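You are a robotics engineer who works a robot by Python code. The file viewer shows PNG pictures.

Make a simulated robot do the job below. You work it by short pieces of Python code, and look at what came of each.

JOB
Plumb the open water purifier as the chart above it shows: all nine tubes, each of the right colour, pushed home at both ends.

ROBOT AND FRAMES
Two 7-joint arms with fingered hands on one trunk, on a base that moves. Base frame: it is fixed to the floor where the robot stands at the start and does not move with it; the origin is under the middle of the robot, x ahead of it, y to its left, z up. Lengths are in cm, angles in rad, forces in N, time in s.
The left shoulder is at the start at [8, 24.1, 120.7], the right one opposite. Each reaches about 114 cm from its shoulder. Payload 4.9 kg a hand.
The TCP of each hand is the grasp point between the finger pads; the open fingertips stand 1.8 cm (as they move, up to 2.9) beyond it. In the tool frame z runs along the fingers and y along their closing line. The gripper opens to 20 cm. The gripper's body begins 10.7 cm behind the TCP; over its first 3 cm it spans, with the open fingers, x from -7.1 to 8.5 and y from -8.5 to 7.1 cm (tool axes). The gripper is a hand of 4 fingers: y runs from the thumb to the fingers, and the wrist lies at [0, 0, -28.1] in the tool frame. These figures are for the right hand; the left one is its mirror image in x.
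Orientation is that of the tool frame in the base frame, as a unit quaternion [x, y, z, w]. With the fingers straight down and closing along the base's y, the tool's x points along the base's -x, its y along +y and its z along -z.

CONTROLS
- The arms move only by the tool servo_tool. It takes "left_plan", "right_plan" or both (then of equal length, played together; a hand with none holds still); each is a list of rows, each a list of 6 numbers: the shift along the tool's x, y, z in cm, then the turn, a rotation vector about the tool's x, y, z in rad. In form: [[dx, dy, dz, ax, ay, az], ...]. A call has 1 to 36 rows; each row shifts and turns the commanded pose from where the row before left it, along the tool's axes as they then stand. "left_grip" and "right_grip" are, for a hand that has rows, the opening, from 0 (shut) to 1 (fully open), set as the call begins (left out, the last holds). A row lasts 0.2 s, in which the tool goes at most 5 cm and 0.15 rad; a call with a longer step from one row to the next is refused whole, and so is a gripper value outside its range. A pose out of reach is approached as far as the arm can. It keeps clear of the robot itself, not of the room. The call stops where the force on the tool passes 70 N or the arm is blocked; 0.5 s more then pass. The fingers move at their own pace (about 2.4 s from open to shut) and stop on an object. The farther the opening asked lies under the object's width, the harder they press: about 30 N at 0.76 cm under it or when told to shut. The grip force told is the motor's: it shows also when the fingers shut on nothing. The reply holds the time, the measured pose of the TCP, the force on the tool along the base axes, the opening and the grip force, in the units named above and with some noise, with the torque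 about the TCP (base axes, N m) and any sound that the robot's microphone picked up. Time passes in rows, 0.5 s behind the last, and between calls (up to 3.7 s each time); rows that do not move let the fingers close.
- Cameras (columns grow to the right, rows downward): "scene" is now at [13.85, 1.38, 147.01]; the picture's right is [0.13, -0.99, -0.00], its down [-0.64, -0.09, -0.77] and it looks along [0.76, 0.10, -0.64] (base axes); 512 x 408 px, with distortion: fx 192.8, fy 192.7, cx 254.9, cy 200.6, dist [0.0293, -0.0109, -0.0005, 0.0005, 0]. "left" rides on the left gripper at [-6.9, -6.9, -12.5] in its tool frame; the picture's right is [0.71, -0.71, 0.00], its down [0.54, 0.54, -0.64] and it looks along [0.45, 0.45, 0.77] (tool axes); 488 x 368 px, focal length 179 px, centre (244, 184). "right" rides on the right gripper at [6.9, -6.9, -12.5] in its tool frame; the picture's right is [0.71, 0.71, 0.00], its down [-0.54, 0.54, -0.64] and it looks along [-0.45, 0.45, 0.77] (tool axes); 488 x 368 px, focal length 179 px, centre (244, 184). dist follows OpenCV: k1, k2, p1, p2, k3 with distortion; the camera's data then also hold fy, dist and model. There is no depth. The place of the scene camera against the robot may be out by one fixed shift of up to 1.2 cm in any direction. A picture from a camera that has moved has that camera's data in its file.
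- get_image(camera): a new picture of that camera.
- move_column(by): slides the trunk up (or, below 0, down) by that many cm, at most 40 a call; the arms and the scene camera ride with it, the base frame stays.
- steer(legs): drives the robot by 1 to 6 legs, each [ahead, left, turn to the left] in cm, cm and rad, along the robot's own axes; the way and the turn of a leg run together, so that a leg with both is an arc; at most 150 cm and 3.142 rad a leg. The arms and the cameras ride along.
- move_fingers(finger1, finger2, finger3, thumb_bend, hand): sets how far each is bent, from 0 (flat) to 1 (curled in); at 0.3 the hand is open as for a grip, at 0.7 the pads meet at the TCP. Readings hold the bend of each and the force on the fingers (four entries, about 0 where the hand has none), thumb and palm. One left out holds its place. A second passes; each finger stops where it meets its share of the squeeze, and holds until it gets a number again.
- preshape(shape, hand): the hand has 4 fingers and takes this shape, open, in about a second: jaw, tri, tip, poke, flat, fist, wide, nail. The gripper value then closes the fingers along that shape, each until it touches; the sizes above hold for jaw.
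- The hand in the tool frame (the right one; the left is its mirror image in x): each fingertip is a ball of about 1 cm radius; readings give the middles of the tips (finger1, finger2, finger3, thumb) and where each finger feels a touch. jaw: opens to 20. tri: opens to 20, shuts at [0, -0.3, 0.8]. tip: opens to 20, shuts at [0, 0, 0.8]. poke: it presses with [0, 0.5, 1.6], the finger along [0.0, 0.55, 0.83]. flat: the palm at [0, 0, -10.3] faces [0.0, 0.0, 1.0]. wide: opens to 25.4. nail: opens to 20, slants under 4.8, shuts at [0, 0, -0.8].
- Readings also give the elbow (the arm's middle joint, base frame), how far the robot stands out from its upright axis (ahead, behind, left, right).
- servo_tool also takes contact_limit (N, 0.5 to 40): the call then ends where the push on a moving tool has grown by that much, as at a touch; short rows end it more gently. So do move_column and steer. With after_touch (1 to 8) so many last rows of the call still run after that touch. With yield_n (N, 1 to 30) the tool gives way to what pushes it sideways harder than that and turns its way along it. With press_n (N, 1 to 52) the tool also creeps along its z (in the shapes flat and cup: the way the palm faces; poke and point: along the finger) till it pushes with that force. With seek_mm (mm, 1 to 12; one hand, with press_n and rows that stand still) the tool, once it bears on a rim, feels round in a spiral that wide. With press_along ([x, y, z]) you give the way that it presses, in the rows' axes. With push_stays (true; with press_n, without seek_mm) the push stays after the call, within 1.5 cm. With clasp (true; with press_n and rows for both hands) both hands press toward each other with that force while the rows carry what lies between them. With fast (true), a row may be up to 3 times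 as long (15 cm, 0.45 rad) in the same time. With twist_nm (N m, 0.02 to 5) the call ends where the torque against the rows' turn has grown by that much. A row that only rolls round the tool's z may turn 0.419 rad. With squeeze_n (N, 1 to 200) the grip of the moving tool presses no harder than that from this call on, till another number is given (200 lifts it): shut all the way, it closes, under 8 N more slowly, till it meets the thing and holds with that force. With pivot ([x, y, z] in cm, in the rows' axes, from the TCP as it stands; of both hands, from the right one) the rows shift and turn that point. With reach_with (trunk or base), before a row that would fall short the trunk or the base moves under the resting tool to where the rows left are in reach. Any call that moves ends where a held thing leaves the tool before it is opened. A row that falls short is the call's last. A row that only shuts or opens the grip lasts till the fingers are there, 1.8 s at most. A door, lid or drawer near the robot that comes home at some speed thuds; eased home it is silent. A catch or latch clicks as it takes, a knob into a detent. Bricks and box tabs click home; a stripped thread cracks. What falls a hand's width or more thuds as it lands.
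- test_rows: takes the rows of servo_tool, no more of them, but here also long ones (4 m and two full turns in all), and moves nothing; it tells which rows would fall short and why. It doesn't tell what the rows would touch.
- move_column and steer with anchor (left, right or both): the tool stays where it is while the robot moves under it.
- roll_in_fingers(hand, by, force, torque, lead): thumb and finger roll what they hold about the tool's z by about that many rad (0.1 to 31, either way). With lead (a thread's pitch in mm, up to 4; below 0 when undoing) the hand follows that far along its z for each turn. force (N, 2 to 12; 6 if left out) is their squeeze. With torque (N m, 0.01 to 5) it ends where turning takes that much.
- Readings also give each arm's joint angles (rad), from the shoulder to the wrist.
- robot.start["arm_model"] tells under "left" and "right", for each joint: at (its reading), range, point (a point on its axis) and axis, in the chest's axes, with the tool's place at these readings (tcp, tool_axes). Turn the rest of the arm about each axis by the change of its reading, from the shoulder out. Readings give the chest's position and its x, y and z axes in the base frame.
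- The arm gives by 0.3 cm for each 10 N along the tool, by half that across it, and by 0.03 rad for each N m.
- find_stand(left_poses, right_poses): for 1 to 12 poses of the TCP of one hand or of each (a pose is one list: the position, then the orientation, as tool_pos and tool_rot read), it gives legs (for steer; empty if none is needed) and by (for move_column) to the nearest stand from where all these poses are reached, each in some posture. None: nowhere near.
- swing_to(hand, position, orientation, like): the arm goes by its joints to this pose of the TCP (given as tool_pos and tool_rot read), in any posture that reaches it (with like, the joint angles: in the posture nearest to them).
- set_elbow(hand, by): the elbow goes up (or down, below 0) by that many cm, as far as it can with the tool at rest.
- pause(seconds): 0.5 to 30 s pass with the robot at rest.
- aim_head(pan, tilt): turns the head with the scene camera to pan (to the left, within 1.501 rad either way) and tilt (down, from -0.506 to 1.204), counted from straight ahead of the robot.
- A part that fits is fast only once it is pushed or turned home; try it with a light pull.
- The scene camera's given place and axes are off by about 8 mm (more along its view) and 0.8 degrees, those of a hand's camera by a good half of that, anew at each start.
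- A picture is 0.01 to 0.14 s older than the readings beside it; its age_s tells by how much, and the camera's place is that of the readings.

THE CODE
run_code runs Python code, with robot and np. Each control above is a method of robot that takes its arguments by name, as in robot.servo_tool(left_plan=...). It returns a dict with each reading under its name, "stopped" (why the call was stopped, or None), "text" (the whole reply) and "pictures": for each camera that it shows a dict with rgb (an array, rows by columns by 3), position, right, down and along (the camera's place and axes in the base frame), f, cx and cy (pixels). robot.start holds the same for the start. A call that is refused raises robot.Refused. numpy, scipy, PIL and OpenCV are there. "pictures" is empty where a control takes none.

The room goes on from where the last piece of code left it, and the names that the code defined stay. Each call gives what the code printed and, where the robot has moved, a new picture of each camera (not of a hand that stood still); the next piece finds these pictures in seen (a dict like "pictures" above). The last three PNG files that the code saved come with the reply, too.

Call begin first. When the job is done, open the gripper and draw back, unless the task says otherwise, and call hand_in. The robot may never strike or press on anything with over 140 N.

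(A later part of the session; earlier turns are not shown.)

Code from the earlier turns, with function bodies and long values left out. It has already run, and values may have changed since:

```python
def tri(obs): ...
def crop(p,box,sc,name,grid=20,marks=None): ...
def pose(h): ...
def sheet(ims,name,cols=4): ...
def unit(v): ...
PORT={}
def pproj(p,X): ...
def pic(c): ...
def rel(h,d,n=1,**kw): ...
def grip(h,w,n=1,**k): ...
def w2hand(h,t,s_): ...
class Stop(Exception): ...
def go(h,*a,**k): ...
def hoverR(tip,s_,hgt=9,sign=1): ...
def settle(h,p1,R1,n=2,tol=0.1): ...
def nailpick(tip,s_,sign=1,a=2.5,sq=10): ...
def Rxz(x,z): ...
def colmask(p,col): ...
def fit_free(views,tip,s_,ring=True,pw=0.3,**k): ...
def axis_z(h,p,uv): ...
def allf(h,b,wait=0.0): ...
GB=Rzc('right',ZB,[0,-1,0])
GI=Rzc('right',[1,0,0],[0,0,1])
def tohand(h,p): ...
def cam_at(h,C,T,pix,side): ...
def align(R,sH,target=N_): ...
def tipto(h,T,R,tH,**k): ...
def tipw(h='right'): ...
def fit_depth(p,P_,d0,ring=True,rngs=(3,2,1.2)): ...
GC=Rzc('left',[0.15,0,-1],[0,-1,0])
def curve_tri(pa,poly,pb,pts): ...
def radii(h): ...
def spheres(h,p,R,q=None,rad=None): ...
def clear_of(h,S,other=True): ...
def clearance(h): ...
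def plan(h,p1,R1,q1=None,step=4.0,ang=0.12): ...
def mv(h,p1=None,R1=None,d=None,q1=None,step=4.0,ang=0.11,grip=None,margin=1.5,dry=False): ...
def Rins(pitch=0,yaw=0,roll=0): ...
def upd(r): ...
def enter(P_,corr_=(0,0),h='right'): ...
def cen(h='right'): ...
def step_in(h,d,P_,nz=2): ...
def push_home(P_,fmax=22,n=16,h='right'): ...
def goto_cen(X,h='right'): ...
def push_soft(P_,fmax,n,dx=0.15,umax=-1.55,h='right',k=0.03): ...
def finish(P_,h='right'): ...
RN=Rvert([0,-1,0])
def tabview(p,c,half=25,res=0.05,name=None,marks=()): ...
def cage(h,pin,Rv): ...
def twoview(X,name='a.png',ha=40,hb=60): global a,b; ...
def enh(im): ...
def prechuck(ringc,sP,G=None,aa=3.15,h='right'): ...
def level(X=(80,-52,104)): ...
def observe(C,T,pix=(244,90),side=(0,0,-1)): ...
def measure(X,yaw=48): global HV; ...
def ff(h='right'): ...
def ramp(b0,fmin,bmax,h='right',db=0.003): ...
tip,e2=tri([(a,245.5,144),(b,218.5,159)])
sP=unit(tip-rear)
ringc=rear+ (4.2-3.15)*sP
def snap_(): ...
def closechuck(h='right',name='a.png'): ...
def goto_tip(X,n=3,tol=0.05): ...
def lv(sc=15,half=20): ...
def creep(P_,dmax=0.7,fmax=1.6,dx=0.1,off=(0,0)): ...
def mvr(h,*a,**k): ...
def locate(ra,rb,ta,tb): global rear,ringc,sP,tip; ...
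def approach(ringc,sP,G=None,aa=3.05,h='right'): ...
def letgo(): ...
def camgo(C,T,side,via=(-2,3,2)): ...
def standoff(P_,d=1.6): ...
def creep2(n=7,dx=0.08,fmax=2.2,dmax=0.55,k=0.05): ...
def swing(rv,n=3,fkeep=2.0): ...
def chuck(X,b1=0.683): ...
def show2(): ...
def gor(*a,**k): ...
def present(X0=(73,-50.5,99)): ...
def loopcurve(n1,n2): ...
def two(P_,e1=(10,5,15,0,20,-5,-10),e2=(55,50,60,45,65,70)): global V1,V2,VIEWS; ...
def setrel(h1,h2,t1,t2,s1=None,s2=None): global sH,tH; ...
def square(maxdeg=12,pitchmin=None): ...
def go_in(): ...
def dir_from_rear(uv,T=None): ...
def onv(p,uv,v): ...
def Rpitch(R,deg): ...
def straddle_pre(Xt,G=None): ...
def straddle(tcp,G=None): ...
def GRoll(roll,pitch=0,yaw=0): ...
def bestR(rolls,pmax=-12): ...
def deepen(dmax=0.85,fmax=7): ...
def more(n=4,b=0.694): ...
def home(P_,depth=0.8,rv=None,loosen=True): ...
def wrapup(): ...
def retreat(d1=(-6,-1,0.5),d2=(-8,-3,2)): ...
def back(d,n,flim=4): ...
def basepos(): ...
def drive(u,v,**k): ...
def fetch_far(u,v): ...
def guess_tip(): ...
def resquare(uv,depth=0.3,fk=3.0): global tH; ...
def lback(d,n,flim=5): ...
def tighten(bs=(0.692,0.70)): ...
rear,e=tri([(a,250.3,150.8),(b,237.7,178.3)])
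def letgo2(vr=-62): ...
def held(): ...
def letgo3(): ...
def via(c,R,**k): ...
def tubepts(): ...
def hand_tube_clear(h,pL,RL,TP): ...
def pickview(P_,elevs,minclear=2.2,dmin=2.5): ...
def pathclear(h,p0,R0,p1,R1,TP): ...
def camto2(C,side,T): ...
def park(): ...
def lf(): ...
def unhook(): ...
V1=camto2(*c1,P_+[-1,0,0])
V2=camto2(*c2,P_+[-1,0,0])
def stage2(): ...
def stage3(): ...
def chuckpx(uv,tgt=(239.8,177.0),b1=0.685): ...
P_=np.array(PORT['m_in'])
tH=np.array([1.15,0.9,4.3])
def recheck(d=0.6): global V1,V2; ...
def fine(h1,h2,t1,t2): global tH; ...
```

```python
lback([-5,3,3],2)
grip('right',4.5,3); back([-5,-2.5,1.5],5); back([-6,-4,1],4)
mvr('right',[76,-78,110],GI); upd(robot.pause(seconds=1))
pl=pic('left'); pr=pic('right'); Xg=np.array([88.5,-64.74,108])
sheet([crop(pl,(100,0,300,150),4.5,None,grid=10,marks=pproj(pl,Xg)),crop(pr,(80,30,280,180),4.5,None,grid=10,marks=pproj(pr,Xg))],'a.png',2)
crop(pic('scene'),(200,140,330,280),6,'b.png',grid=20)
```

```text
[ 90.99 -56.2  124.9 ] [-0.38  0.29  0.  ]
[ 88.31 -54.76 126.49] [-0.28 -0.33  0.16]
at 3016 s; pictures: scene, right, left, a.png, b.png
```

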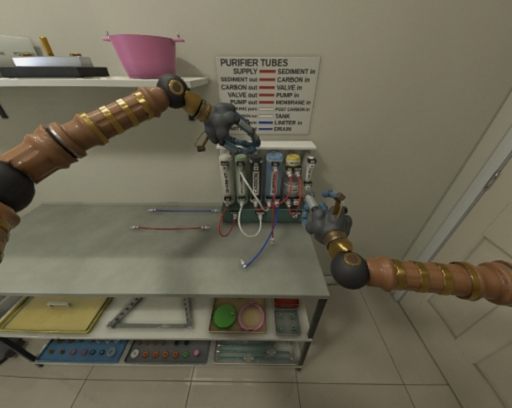

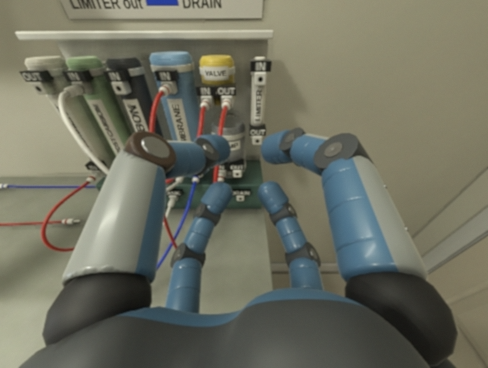

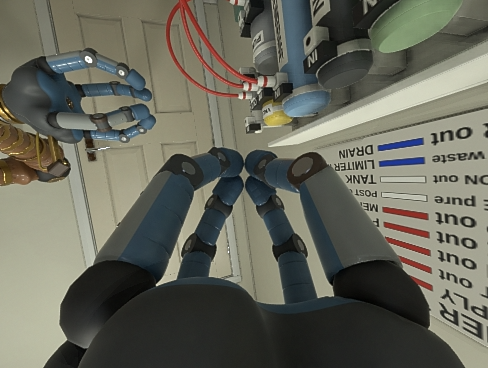

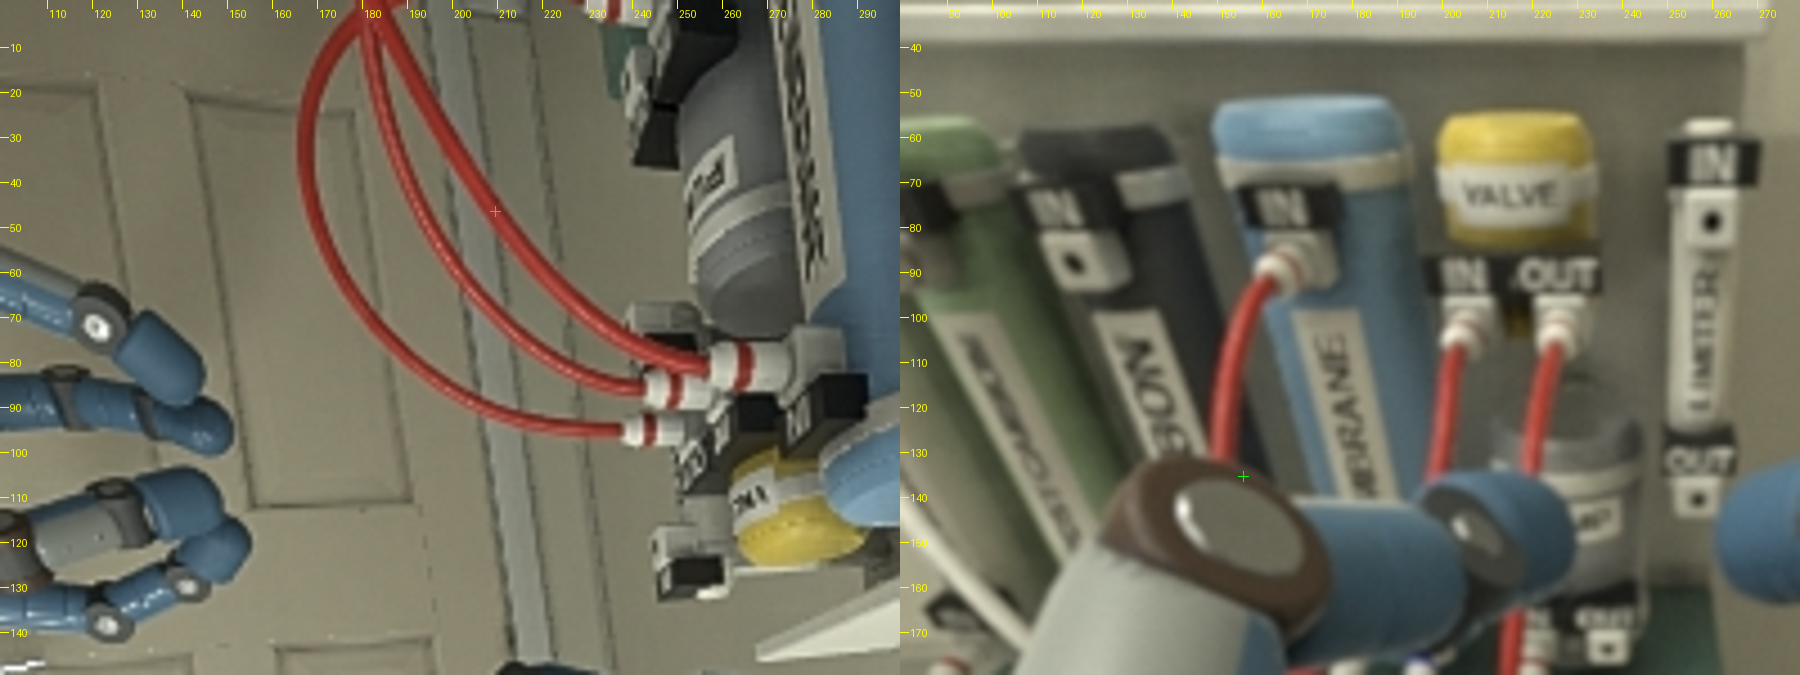

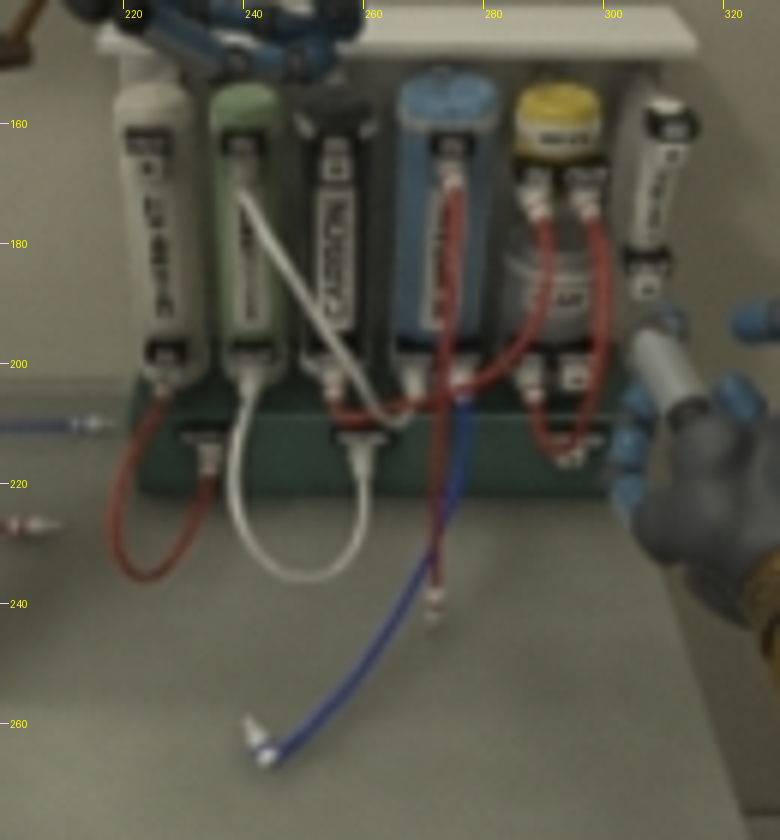

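```python
poly=[(256,80.5),(246,78),(235,72.5),(225,65),(215,54),(205,41),(195,25)]
CC=curve_tri(pl,poly,pr,[(155.5,102),(152.5,113),(151.3,122),(151.2,130)]); print(CC)
mvr('right',[76,-84,102],GB); mvr('right',[68,-92,97],GB)
mvr('left',[76,-54,124],RN,step=3)
Xt=CC[np.argmin(np.abs(CC[:,2]-109.2))]; print(Xt)
tcp=straddle_pre(Xt)
```

```text
[[ 91.97 -64.57 111.65]
 [ 90.29 -64.42 110.61]
 [ 89.36 -64.29 109.65]
 [ 88.66 -64.25 108.76]]
[ 88.66 -64.25 108.76]
at 3036 s; pictures: scene, right, left, a.png
```

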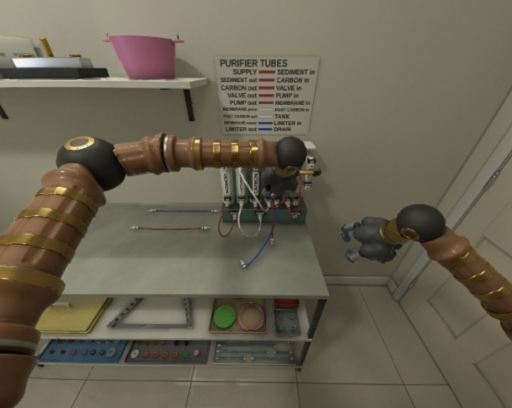

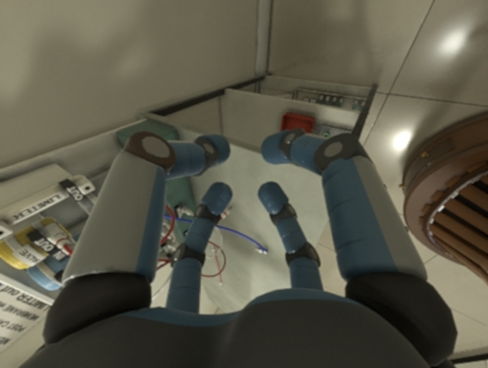

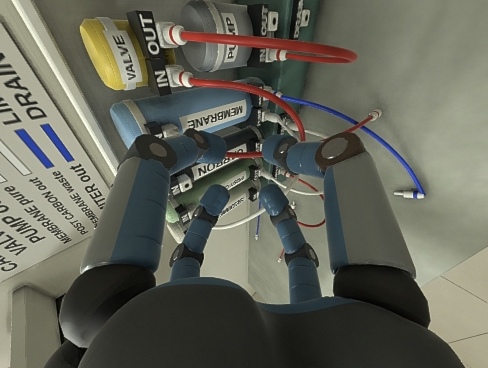

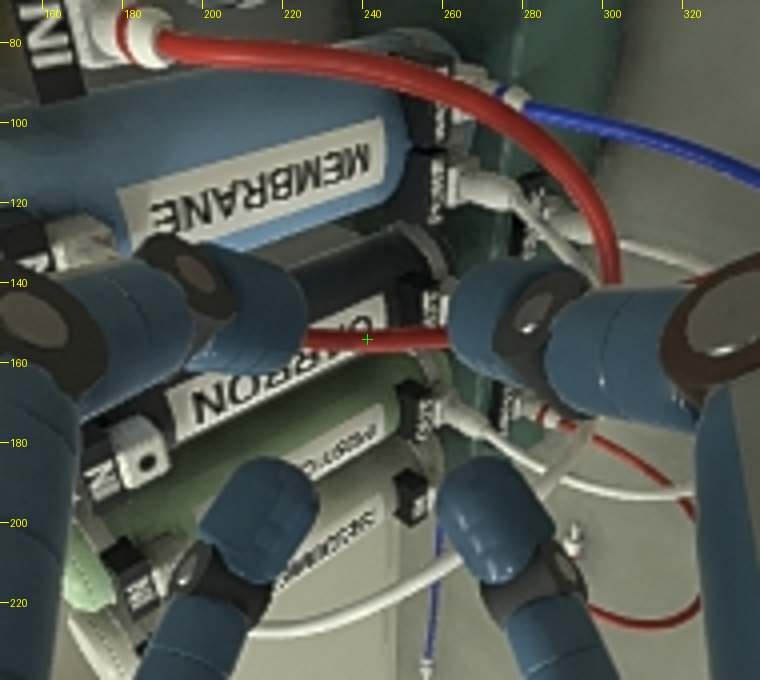

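```python
i0=straddle(tcp)
mvr('left',[85.5,-64.5,110],Rpitch(GC,-25),step=1); lf()
mvr('left',[82.5,-65,112],GC,step=1); F=lf()
if F[0]>1.5: mvr('left',d=[1,0,0],step=0.5); lf()
sheet([i0,crop(pic('left'),(150,70,340,240),3,None,grid=20)],'b.png',2)
mvr('right',[65,-78,97],GB,grip=12); mvr('right',[66.5,-67,95.5],GB); upd(robot.pause(seconds=1.5))
twoview([76.5,-65,93.5],ha=25,hb=35)
```

```text
[0.69, 0.68, 0.68, 0.69] [[-1.23, -0.01, 0.81], [0.01, 1.29, 0.79], [1.25, 0.06, 0.83], [0.01, -1.3, 0.98]] [0.1, 0.0, 0.1, 0.0, 0.0, 0.0] 0.36 {}
left [ 85.42 -64.47 110.02] [ 2.94 -0.24  0.51]
left [ 82.46 -65.03 112.11] [2.64 0.49 0.  ]
left [ 83.53 -64.95 111.93] [-0.61 -0.01 -0.09]
at 3053 s; pictures: scene, right, left, b.png, a.png
```

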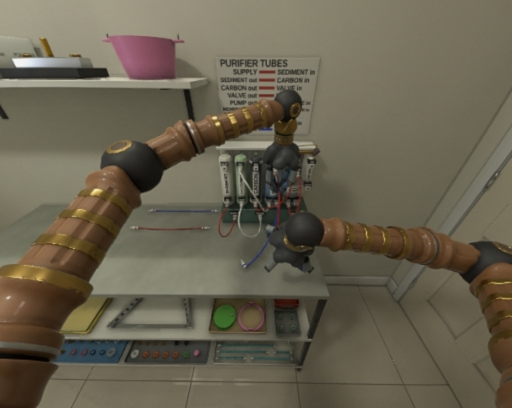

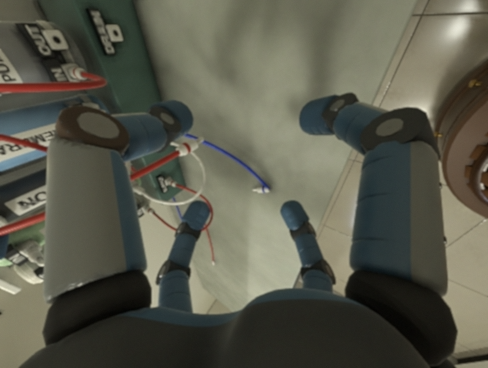

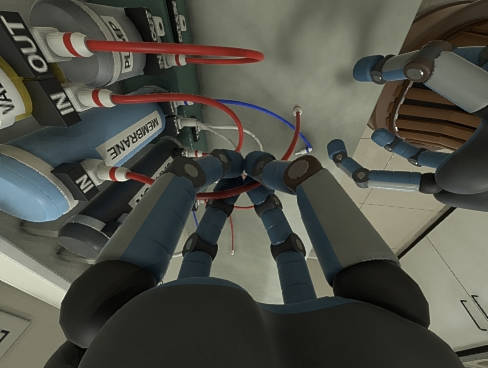

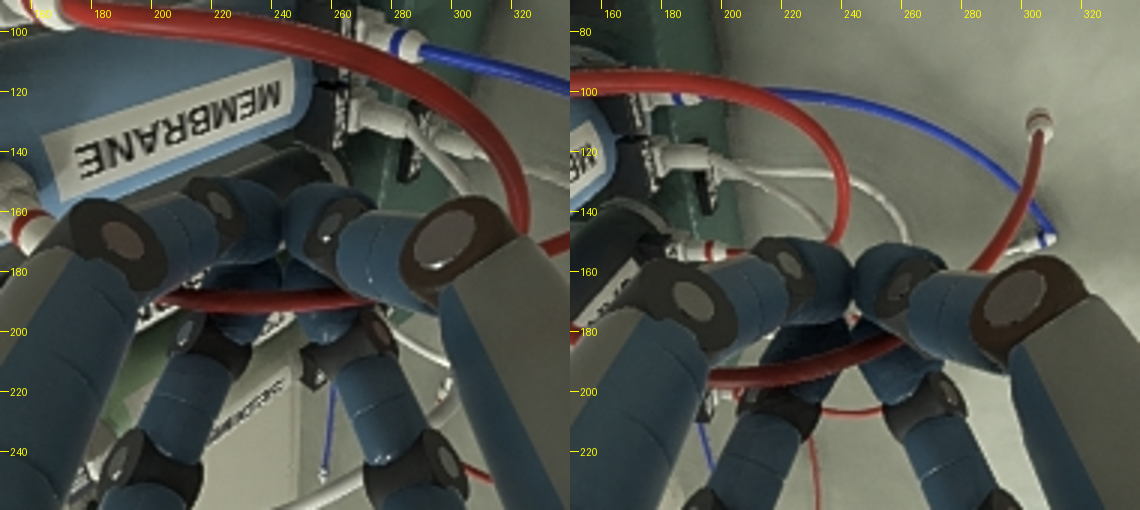

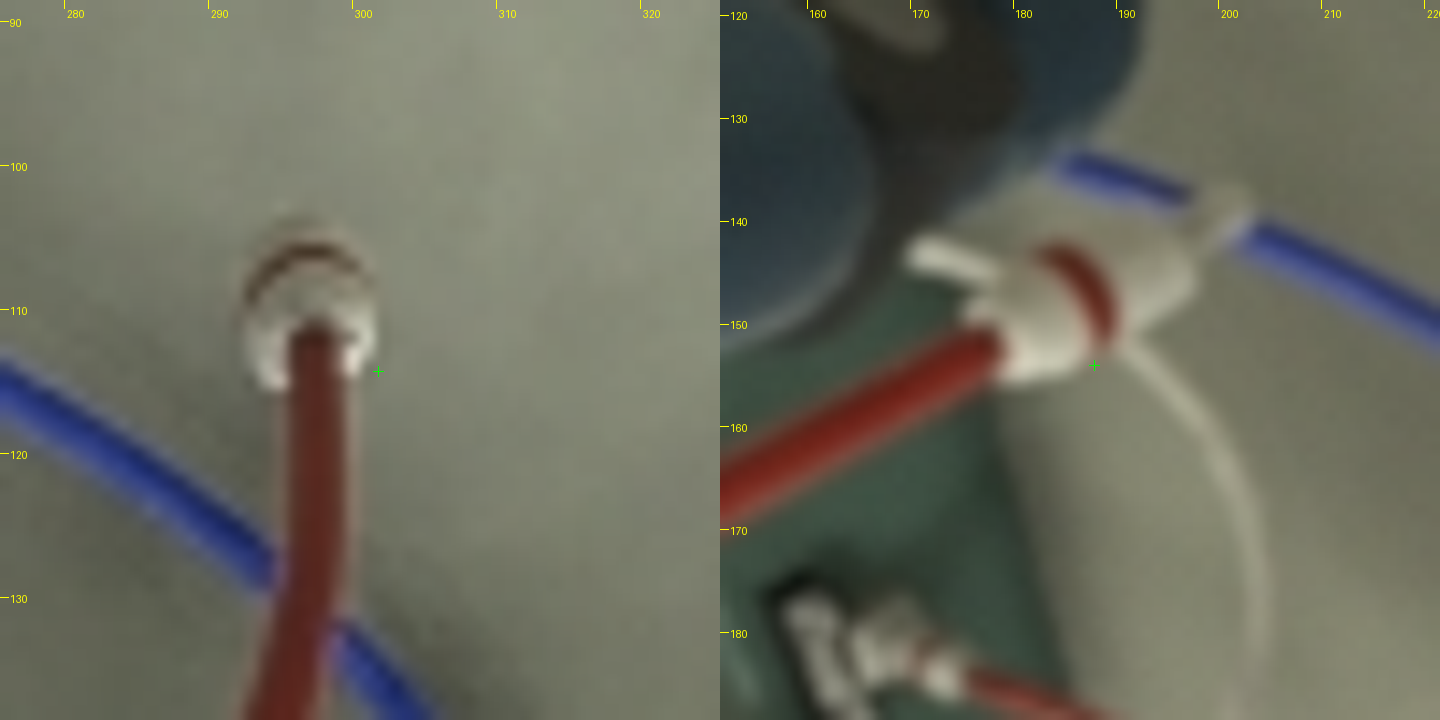

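```python
locate((297.4,112.2),(177.2,151.9),(296.3,105.0),(201.8,138.6))
tg=ringc-GB@np.array([0,0,0.85]); cl=clear_of('right',spheres('right',tg,GB)); print(cl, hand_tube_clear('right',tg,GB,tubepts()))
if abs(np.linalg.norm(rear-tip)-4.2)<0.5 and min(cl.values())>1: approach(ringc,sP,aa=3.42)
```

```text
[ 77.35 -65.52  94.33] [array([0.1, 0.4]), array([-0.1, -0.5])] [ 77.23 -65.46  90.09] [array([-0. , -0.1]), array([0. , 0.1])] 4.248604927584823
[-0.03  0.01 -1.  ] [ 77.32 -65.5   93.28]
{'table': np.float64(9.434871160475627), 'shelf': np.float64(41.53530879336426), 'pur': np.float64(15.074587541778232), 'wall': np.float64(32.374587541778226), 'hand': np.float64(7.588037370314249)} 5.280340097169942
[ 77.3  -65.64  93.48]
at 3060 s; pictures: scene, right, b.png, a.png
```

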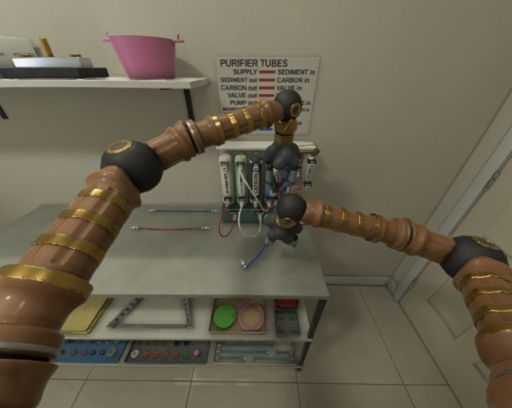

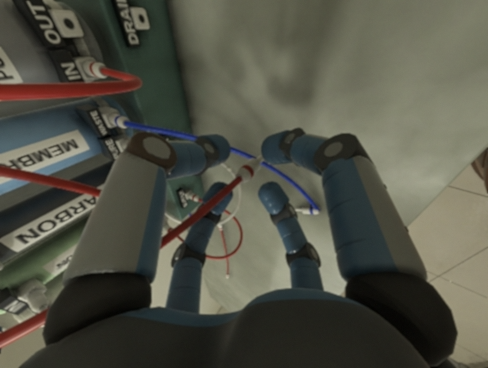

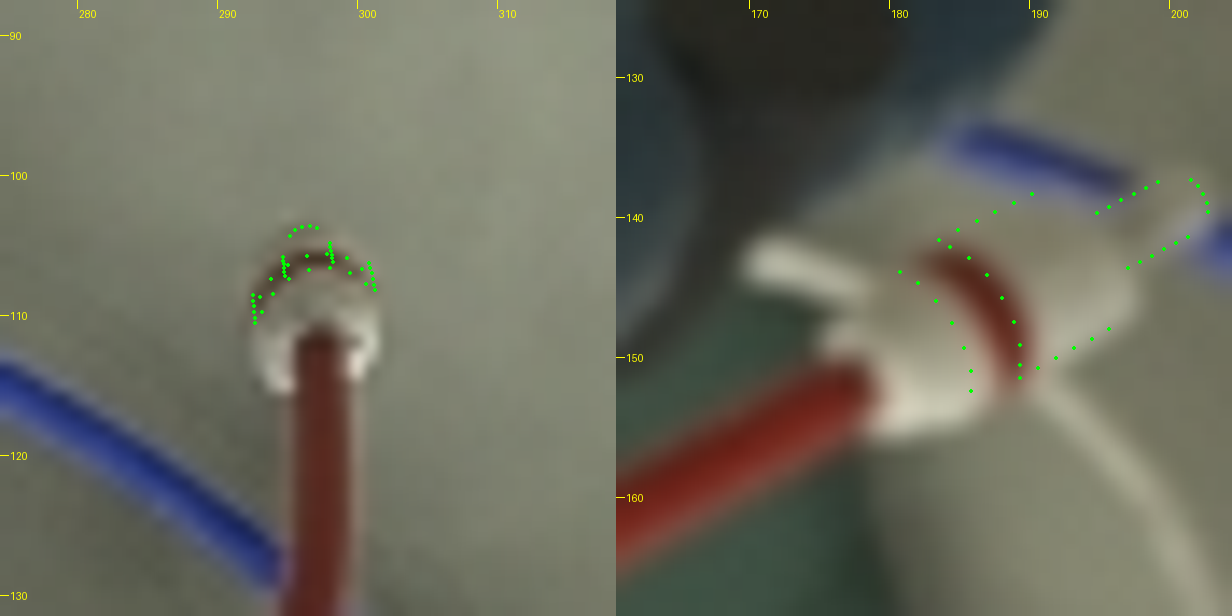

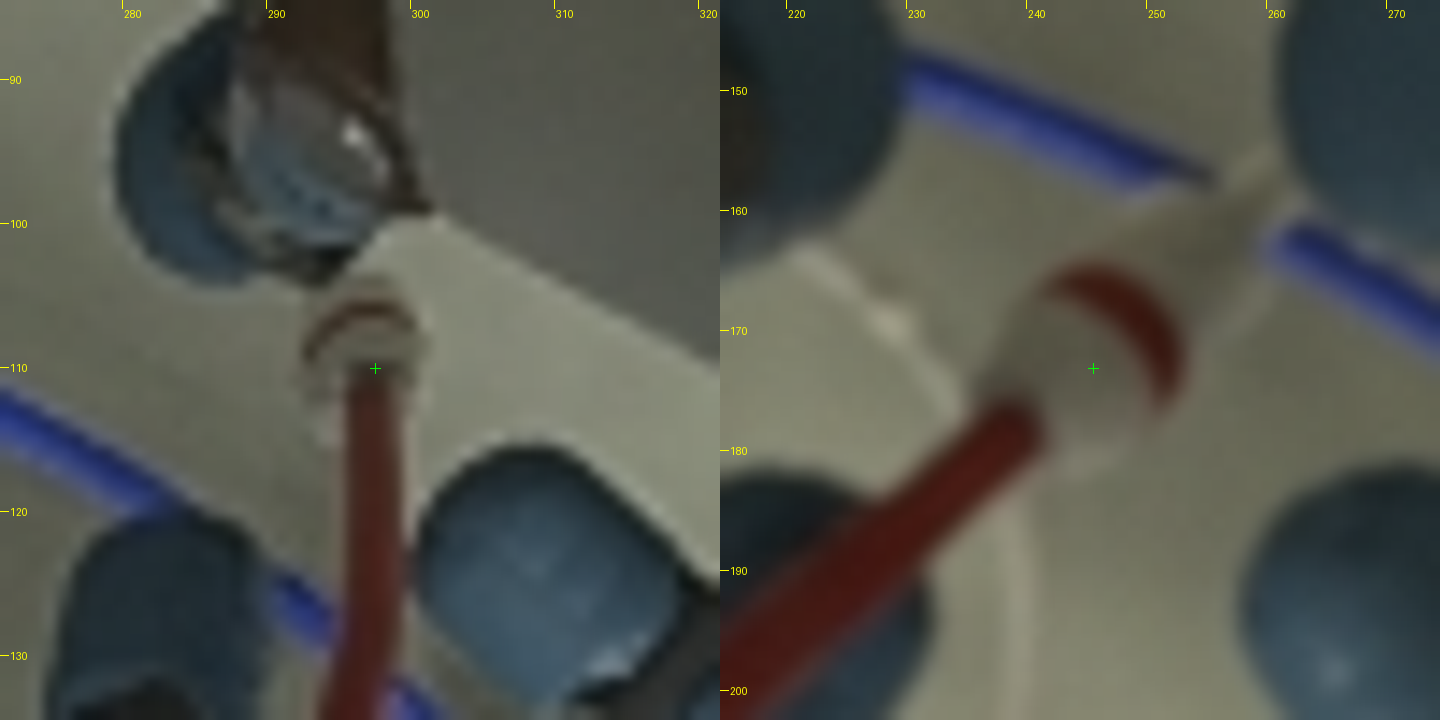

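```python
chuckpx((238.6,178.3))
if ff().min()>1.2:
    unhook()
    P_=np.array(PORT['p_out']); tH=np.array([1.2,1.0,4.4]); sH=unit(tH-np.array([0,0,.85])); GA_=bestR([22])[0]
    ims=[via((78,-72,95.5),GB)]
    ims.append(via((80,-78,96),GRoll(85,45,5)))
    ims.append(via((84,-79,95),GRoll(65,20,14)))
    ims.append(via((88,-78,94),GRoll(40,2,20)))
    sheet(ims,'b.png',4)
```

```text
shift [0.05 0.09 0.12]
[3.7 2.9 4.4 3.7] [1.47 1.42 1.44 1.53] [[0.76, 0.0, 1.18], [0.17, 0.8, 1.02], [-0.72, 0.03, 0.8], [-0.07, -0.72, 0.79]]
[3.7 2.9 4.3 3.7] [1.47 1.42 1.44 1.53] [[0.89, -0.02, 1.07], [0.11, 0.66, 1.06], [-0.68, 0.0, 0.85], [-0.02, -0.67, 0.86]]
[0.68, 0.68, 0.68, 0.67] [[1.47, -0.12, 0.78], [0.17, 1.41, 0.79], [-1.44, -0.03, 0.82], [-0.01, -1.53, 0.83]] [3.4, 2.9, 4.3, 0.1, 3.7, 0.0] 0.58 {'right_touch': [[0.9, 0.03, 1.1], [0.14, 0.65, 1.05], [-0.73, 0.01, 0.81], [0.05, -0.68, 0.78]]}
[0.68, 0.68, 0.68, 0.67] [[1.47, -0.12, 0.78], [0.17, 1.41, 0.79], [-1.44, -0.03, 0.82], [-0.01, -1.53, 0.83]] [3.4, 2.9, 4.1, 0.0, 3.8, 0.0] 0.58 {'right_touch': [[0.79, 0.04, 1.09], [0.17, 0.64, 1.05], [-0.7, 0.04, 0.79], [0.04, -0.65, 0.77]]}
22 -7.3 [0.92 0.38 0.13] [ 1.  0. -0.]
[ 78.17 -72.09  95.48] [0.14 0.06 0.24] [3.4 2.8 4.1 3.7] [1.47 1.42 1.44 1.53]
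[ 79.96 -78.17  95.99] [-0.1  -0.25 -0.07] [3.5 2.8 4.  3.6] [1.47 1.42 1.44 1.53]
[ 83.94 -78.93  95.1 ] [-0.32  0.39 -0.42] [3.5 2.8 4.  3.5] [1.47 1.42 1.44 1.53]
[ 88.01 -77.9   93.98] [-0.03 -0.14 -0.11] [3.5 2.8 3.9 3.6] [1.47 1.42 1.44 1.53]
at 3090 s; pictures: scene, right, left, a.png, b.png
```

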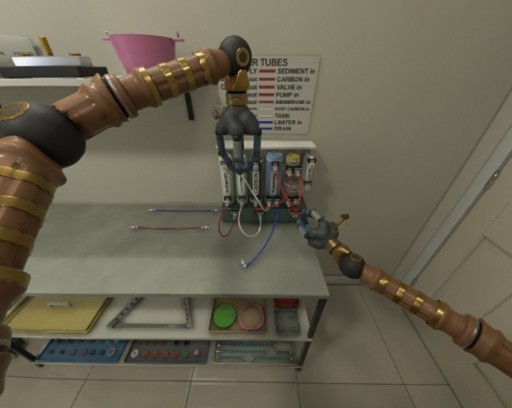

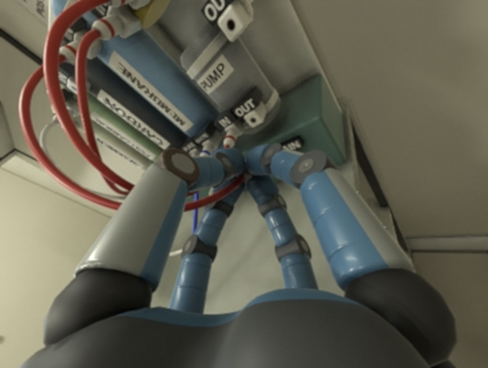

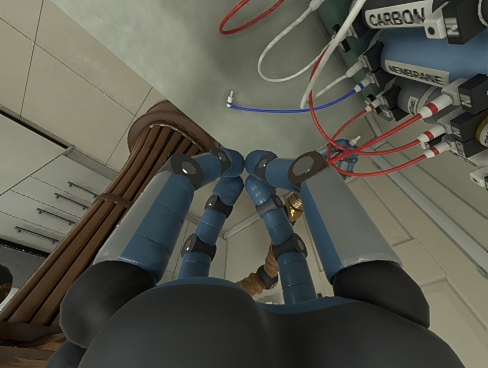

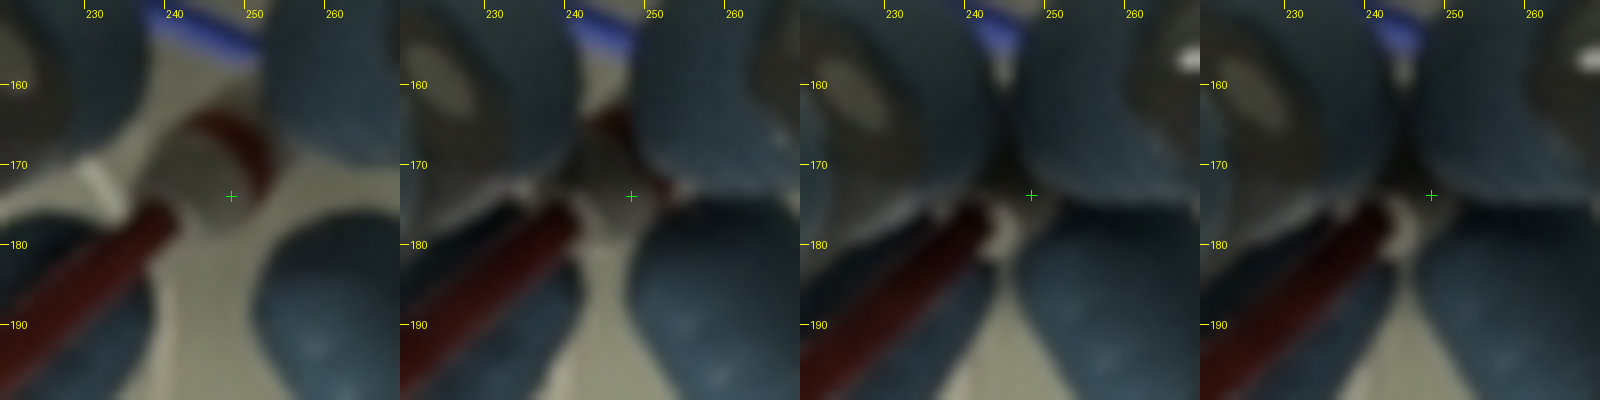

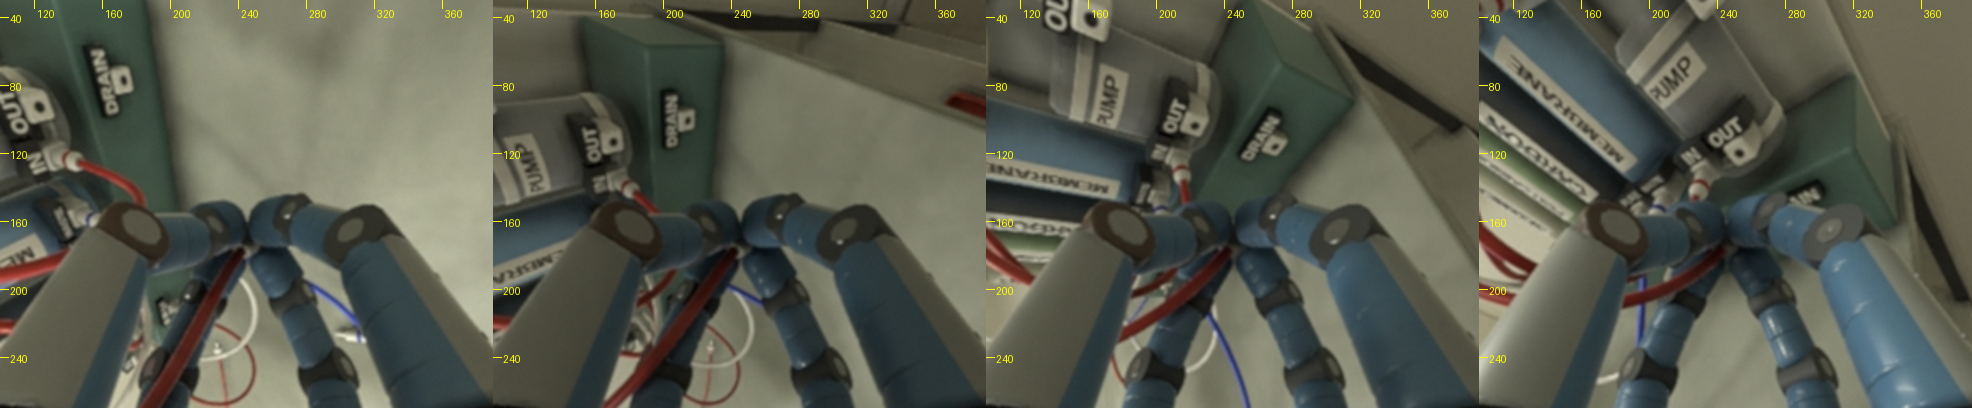

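```python
via(P_+[-2.0,0,0]-GA_@(tH-np.array([0,0,.85])),GA_,margin=0.3); print(tipw()-P_)
EXTRA=[loopcurve('m_in','p_out')]
c1=pickview(P_,(45,50,40,55,35,30)); c2=pickview(P_,(88,92,84,96,80,100))
V1=camto2(*c1,P_+[-1,0,0]); V2=camto2(*c2,P_+[-1,0,0]); VIEWS=(c1,c2); show2()
```

```text
[ 91.97 -76.26  94.12] [-0.17  0.32 -0.17] [3.5 2.7 4.  3.4] [1.47 1.42 1.44 1.53]
[-1.94 -0.11  0.08]
view (50, 24, 38, 0, np.float64(1.7)) [ 87.83 -67.57 114.93]
view (92, 20, 29, 0.8, np.float64(1.8)) [ 88.37 -82.03 106.21]
via [ 86.14 -74.88 114.46]
[0.68, 0.68, 0.68, 0.67] [[1.47, -0.12, 0.78], [0.17, 1.41, 0.79], [-1.4, -0.04, 0.84], [-0.01, -1.53, 0.83]] [3.5, 2.8, 4.0, 0.0, 3.4, 0.0] 0.59 {'right_touch': [[0.78, 0.03, 1.0], [0.1, 0.7, 1.03], [-0.68, 0.0, 0.82], [0.02, -0.74, 0.74]]}
at 3099 s; pictures: scene, right, left, a.png
```

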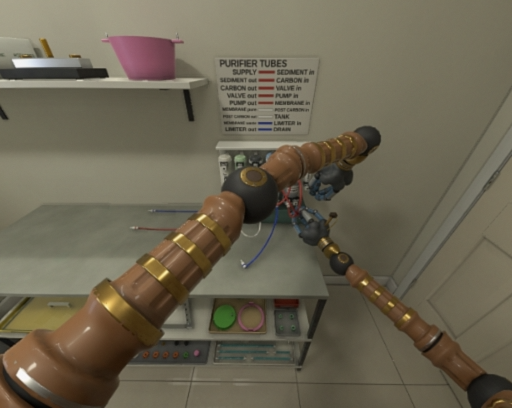

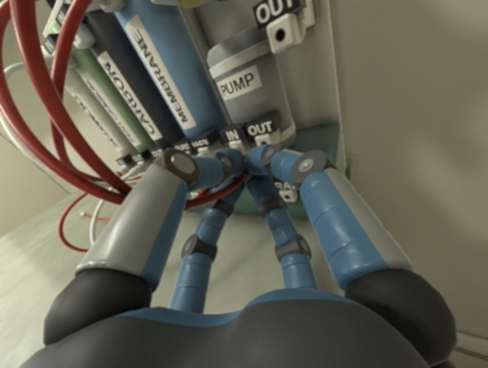

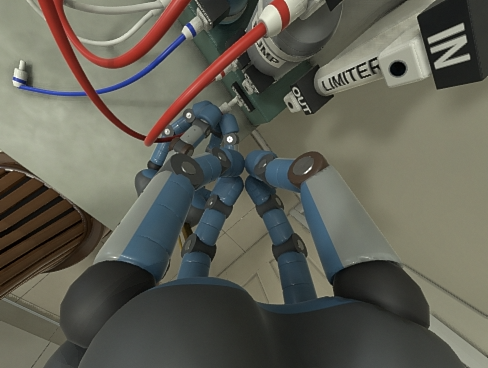

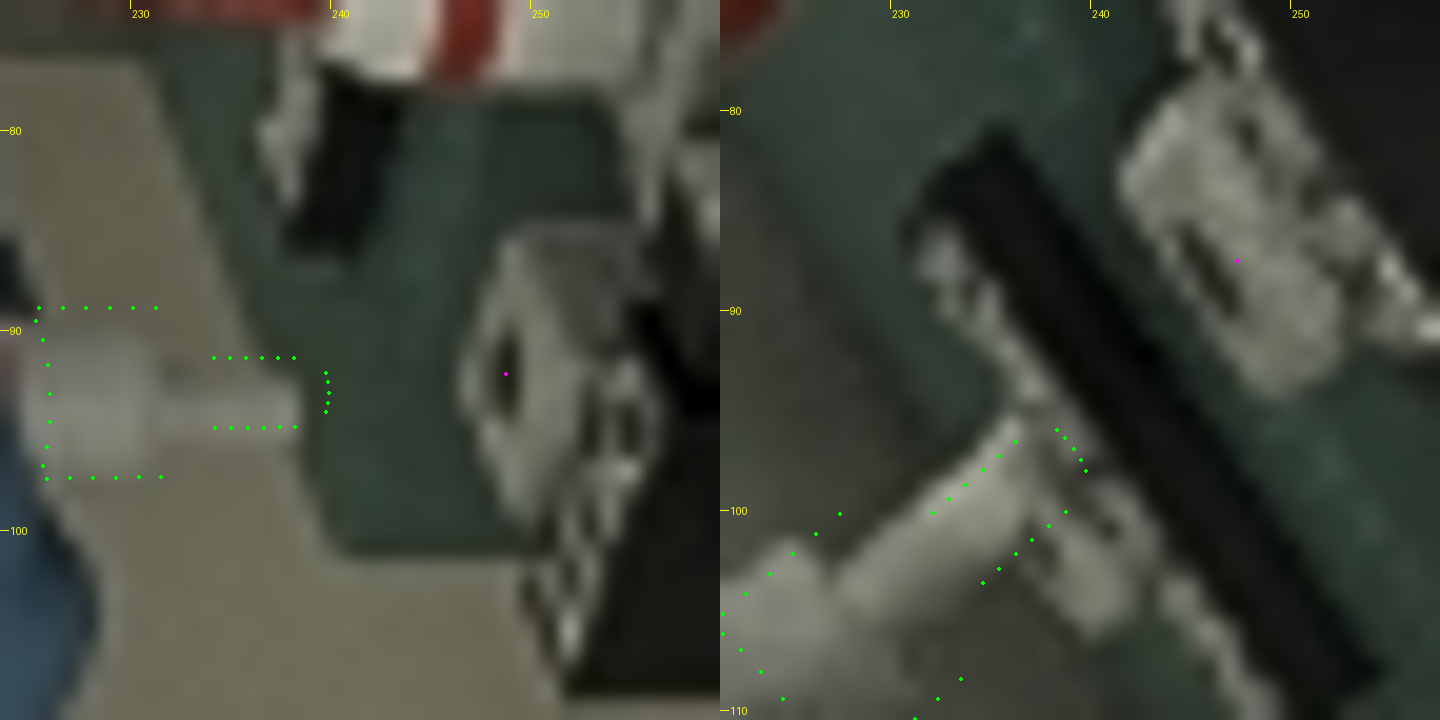

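```python
setrel((248.8,92.3),(246.1,88.0),(238.1,93.65),(236.75,98.0),(231.0,93.5),(228.2,104.7))
square(pitchmin=-0.08); recheck(0.7)
```

```text
hole [-0.16  0.09  0.13] [array([-0.4, -0. ]), array([ 0.3, -0.5])] tip-hole [-2.05 -0.23  0.08] [array([-0.,  0.]), array([ 0., -0.])] model [-1.83 -0.24 -0.04]
dir [ 1.   -0.05 -0.04] [array([-0.4,  0. ]), array([ 0.3, -0.5])] by centre [1.   0.01 0.03]
[1.17 0.83 4.22] [0.33 0.27 0.9 ] [ 1.   -0.02 -0.  ]
tip [-0.78  0.17  0.23]
via [ 86.21 -74.88 114.6 ]
[0.68, 0.68, 0.68, 0.67] [[1.47, -0.12, 0.78], [0.17, 1.41, 0.79], [-1.4, -0.04, 0.84], [-0.01, -1.53, 0.83]] [3.5, 2.8, 3.9, 0.0, 3.5, 0.0] 0.59 {'right_touch': [[0.77, -0.02, 0.94], [0.11, 0.75, 1.03], [-0.73, -0.03, 0.84], [0.01, -0.85, 0.83]]}
at 3106 s; pictures: scene, right, left, a.png
```

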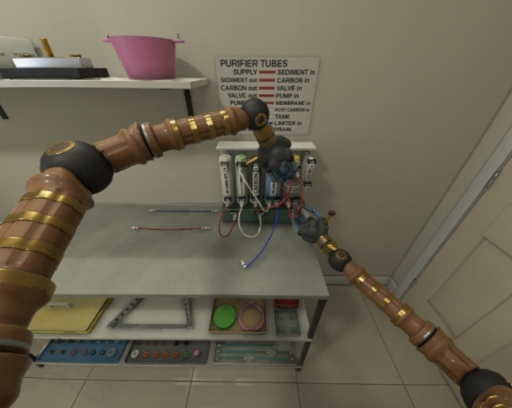

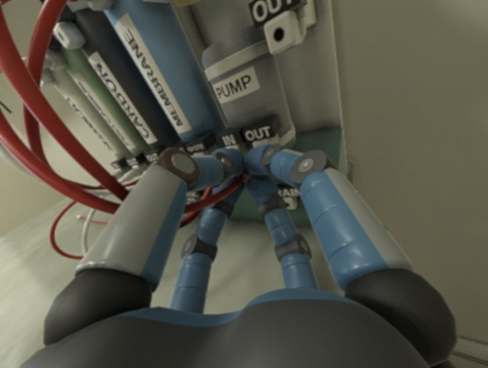

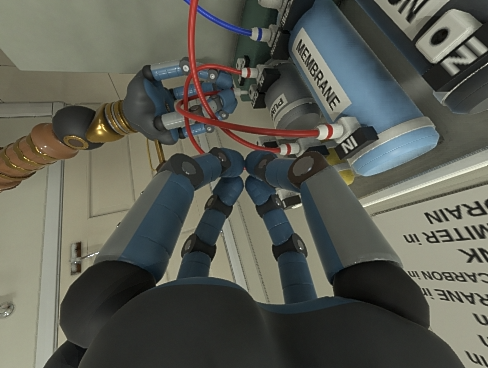

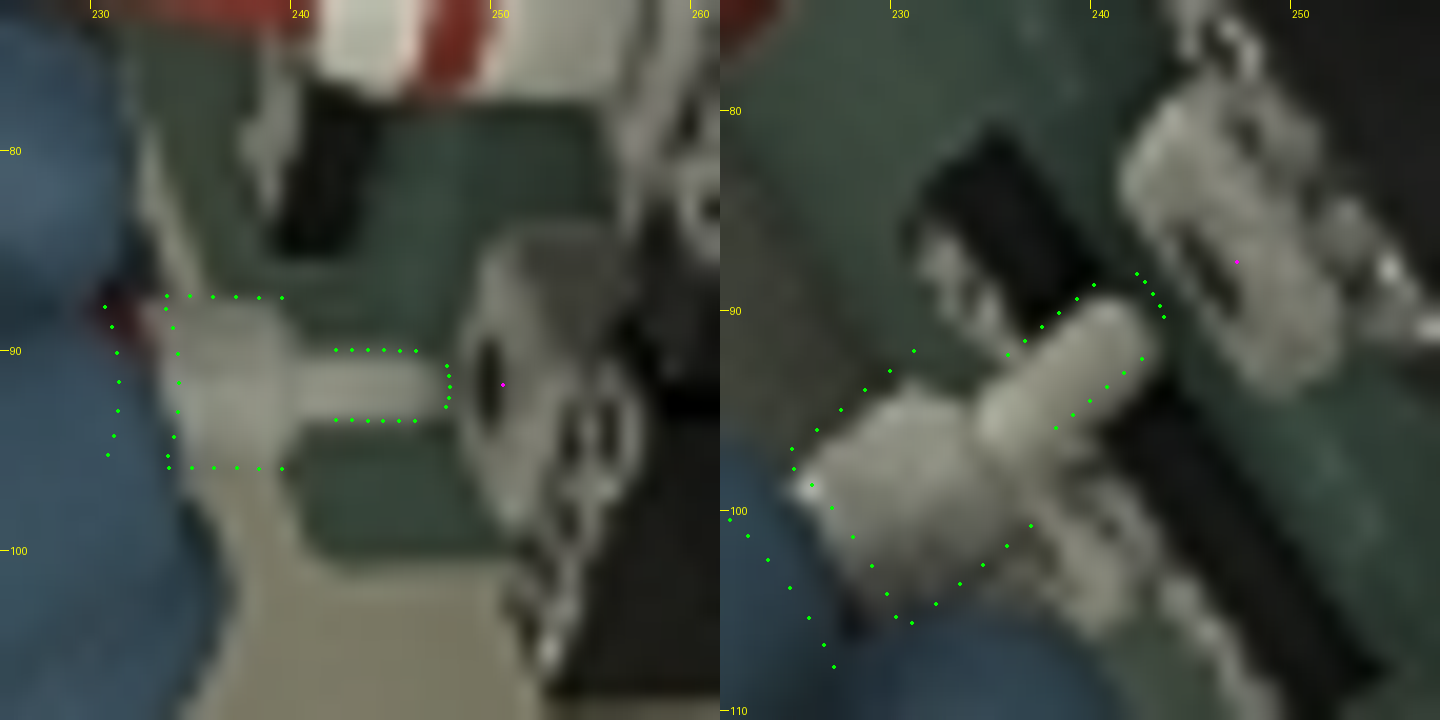

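```python
fine((249.95,91.9),(246.1,88.0),(246.75,91.9),(242.1,90.9))
```

```text
tip-hole [-0.72  0.06  0.06]
[-0.38  0.08 -0.03] [-0.21 -0.37  0.22] [3.4 2.8 3.9 3.6]
[-0.21  0.04 -0.06] [-0.51  0.04  0.19] [3.4 2.8 3.8 3.5]
[-0.23  0.11 -0.11] [-0.11 -0.32 -0.17] [3.4 2.8 3.8 3.5]
[-0.1  -0.05 -0.06] [-0.32  0.01  0.3 ] [3.5 2.8 3.9 3.5]
[-0.   -0.04  0.02] [-1.13 -0.12 -0.16] [3.6 3.  4.1 3.8]
[ 0.02 -0.03 -0.02] [-2.8   0.12 -0.25] [3.8 3.1 4.3 4.3]
at 3115 s; pictures: scene, right, a.png
```

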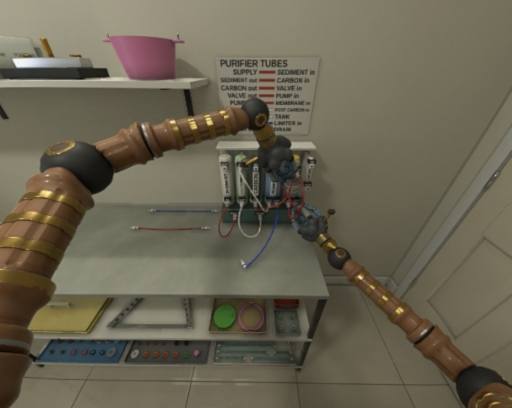

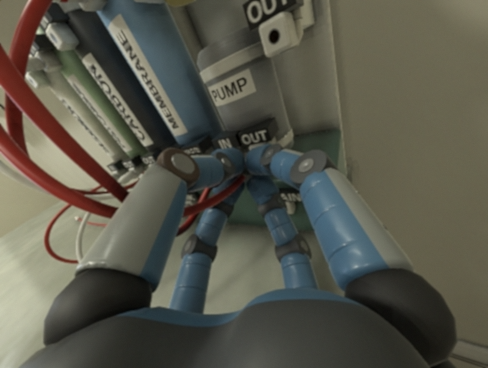

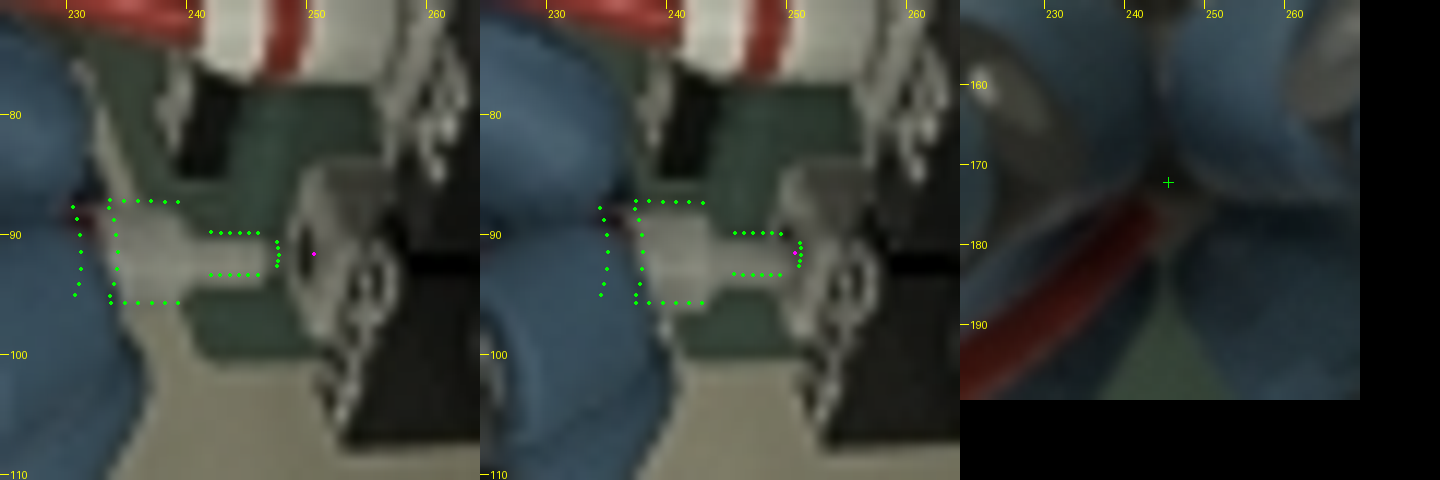

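```python
step_in('right',[-0.22,0.13,-0.07],P_,3); i0=lv(sc=12)
d,F=creep2(9,dx=0.09,fmax=1.7,dmax=0.55); sheet([i0,lv(sc=12),snap_()],'a.png',3)
```

```text
[-3.65  0.06  0.05] [-0.47 -0.17  0.11] [3.6, 3.0, 4.1, 3.8]
[ 0.03  0.07 -0.13] [-0.27 -0.31  0.01] [3.6 2.9 4.  3.6]
[ 0.03  0.07 -0.13] [-0.6  -0.08  0.02] [3.7 3.1 4.  3.7]
[ 0.07 -0.02 -0.08] [-0.65 -0.32 -0.54] [3.7 3.3 4.1 3.6]
[ 0.23  0.07 -0.08] [-0.54 -0.45  0.06] [4.  3.3 4.1 3.6]
[ 0.33  0.09 -0.25] [-0.61 -0.41 -0.07] [3.9 3.2 4.  3.8]
[ 0.38  0.08 -0.2 ] [-1.71 -0.26 -0.1 ] [3.8 3.4 4.3 4. ]
at 3121 s; pictures: scene, right, a.png
```

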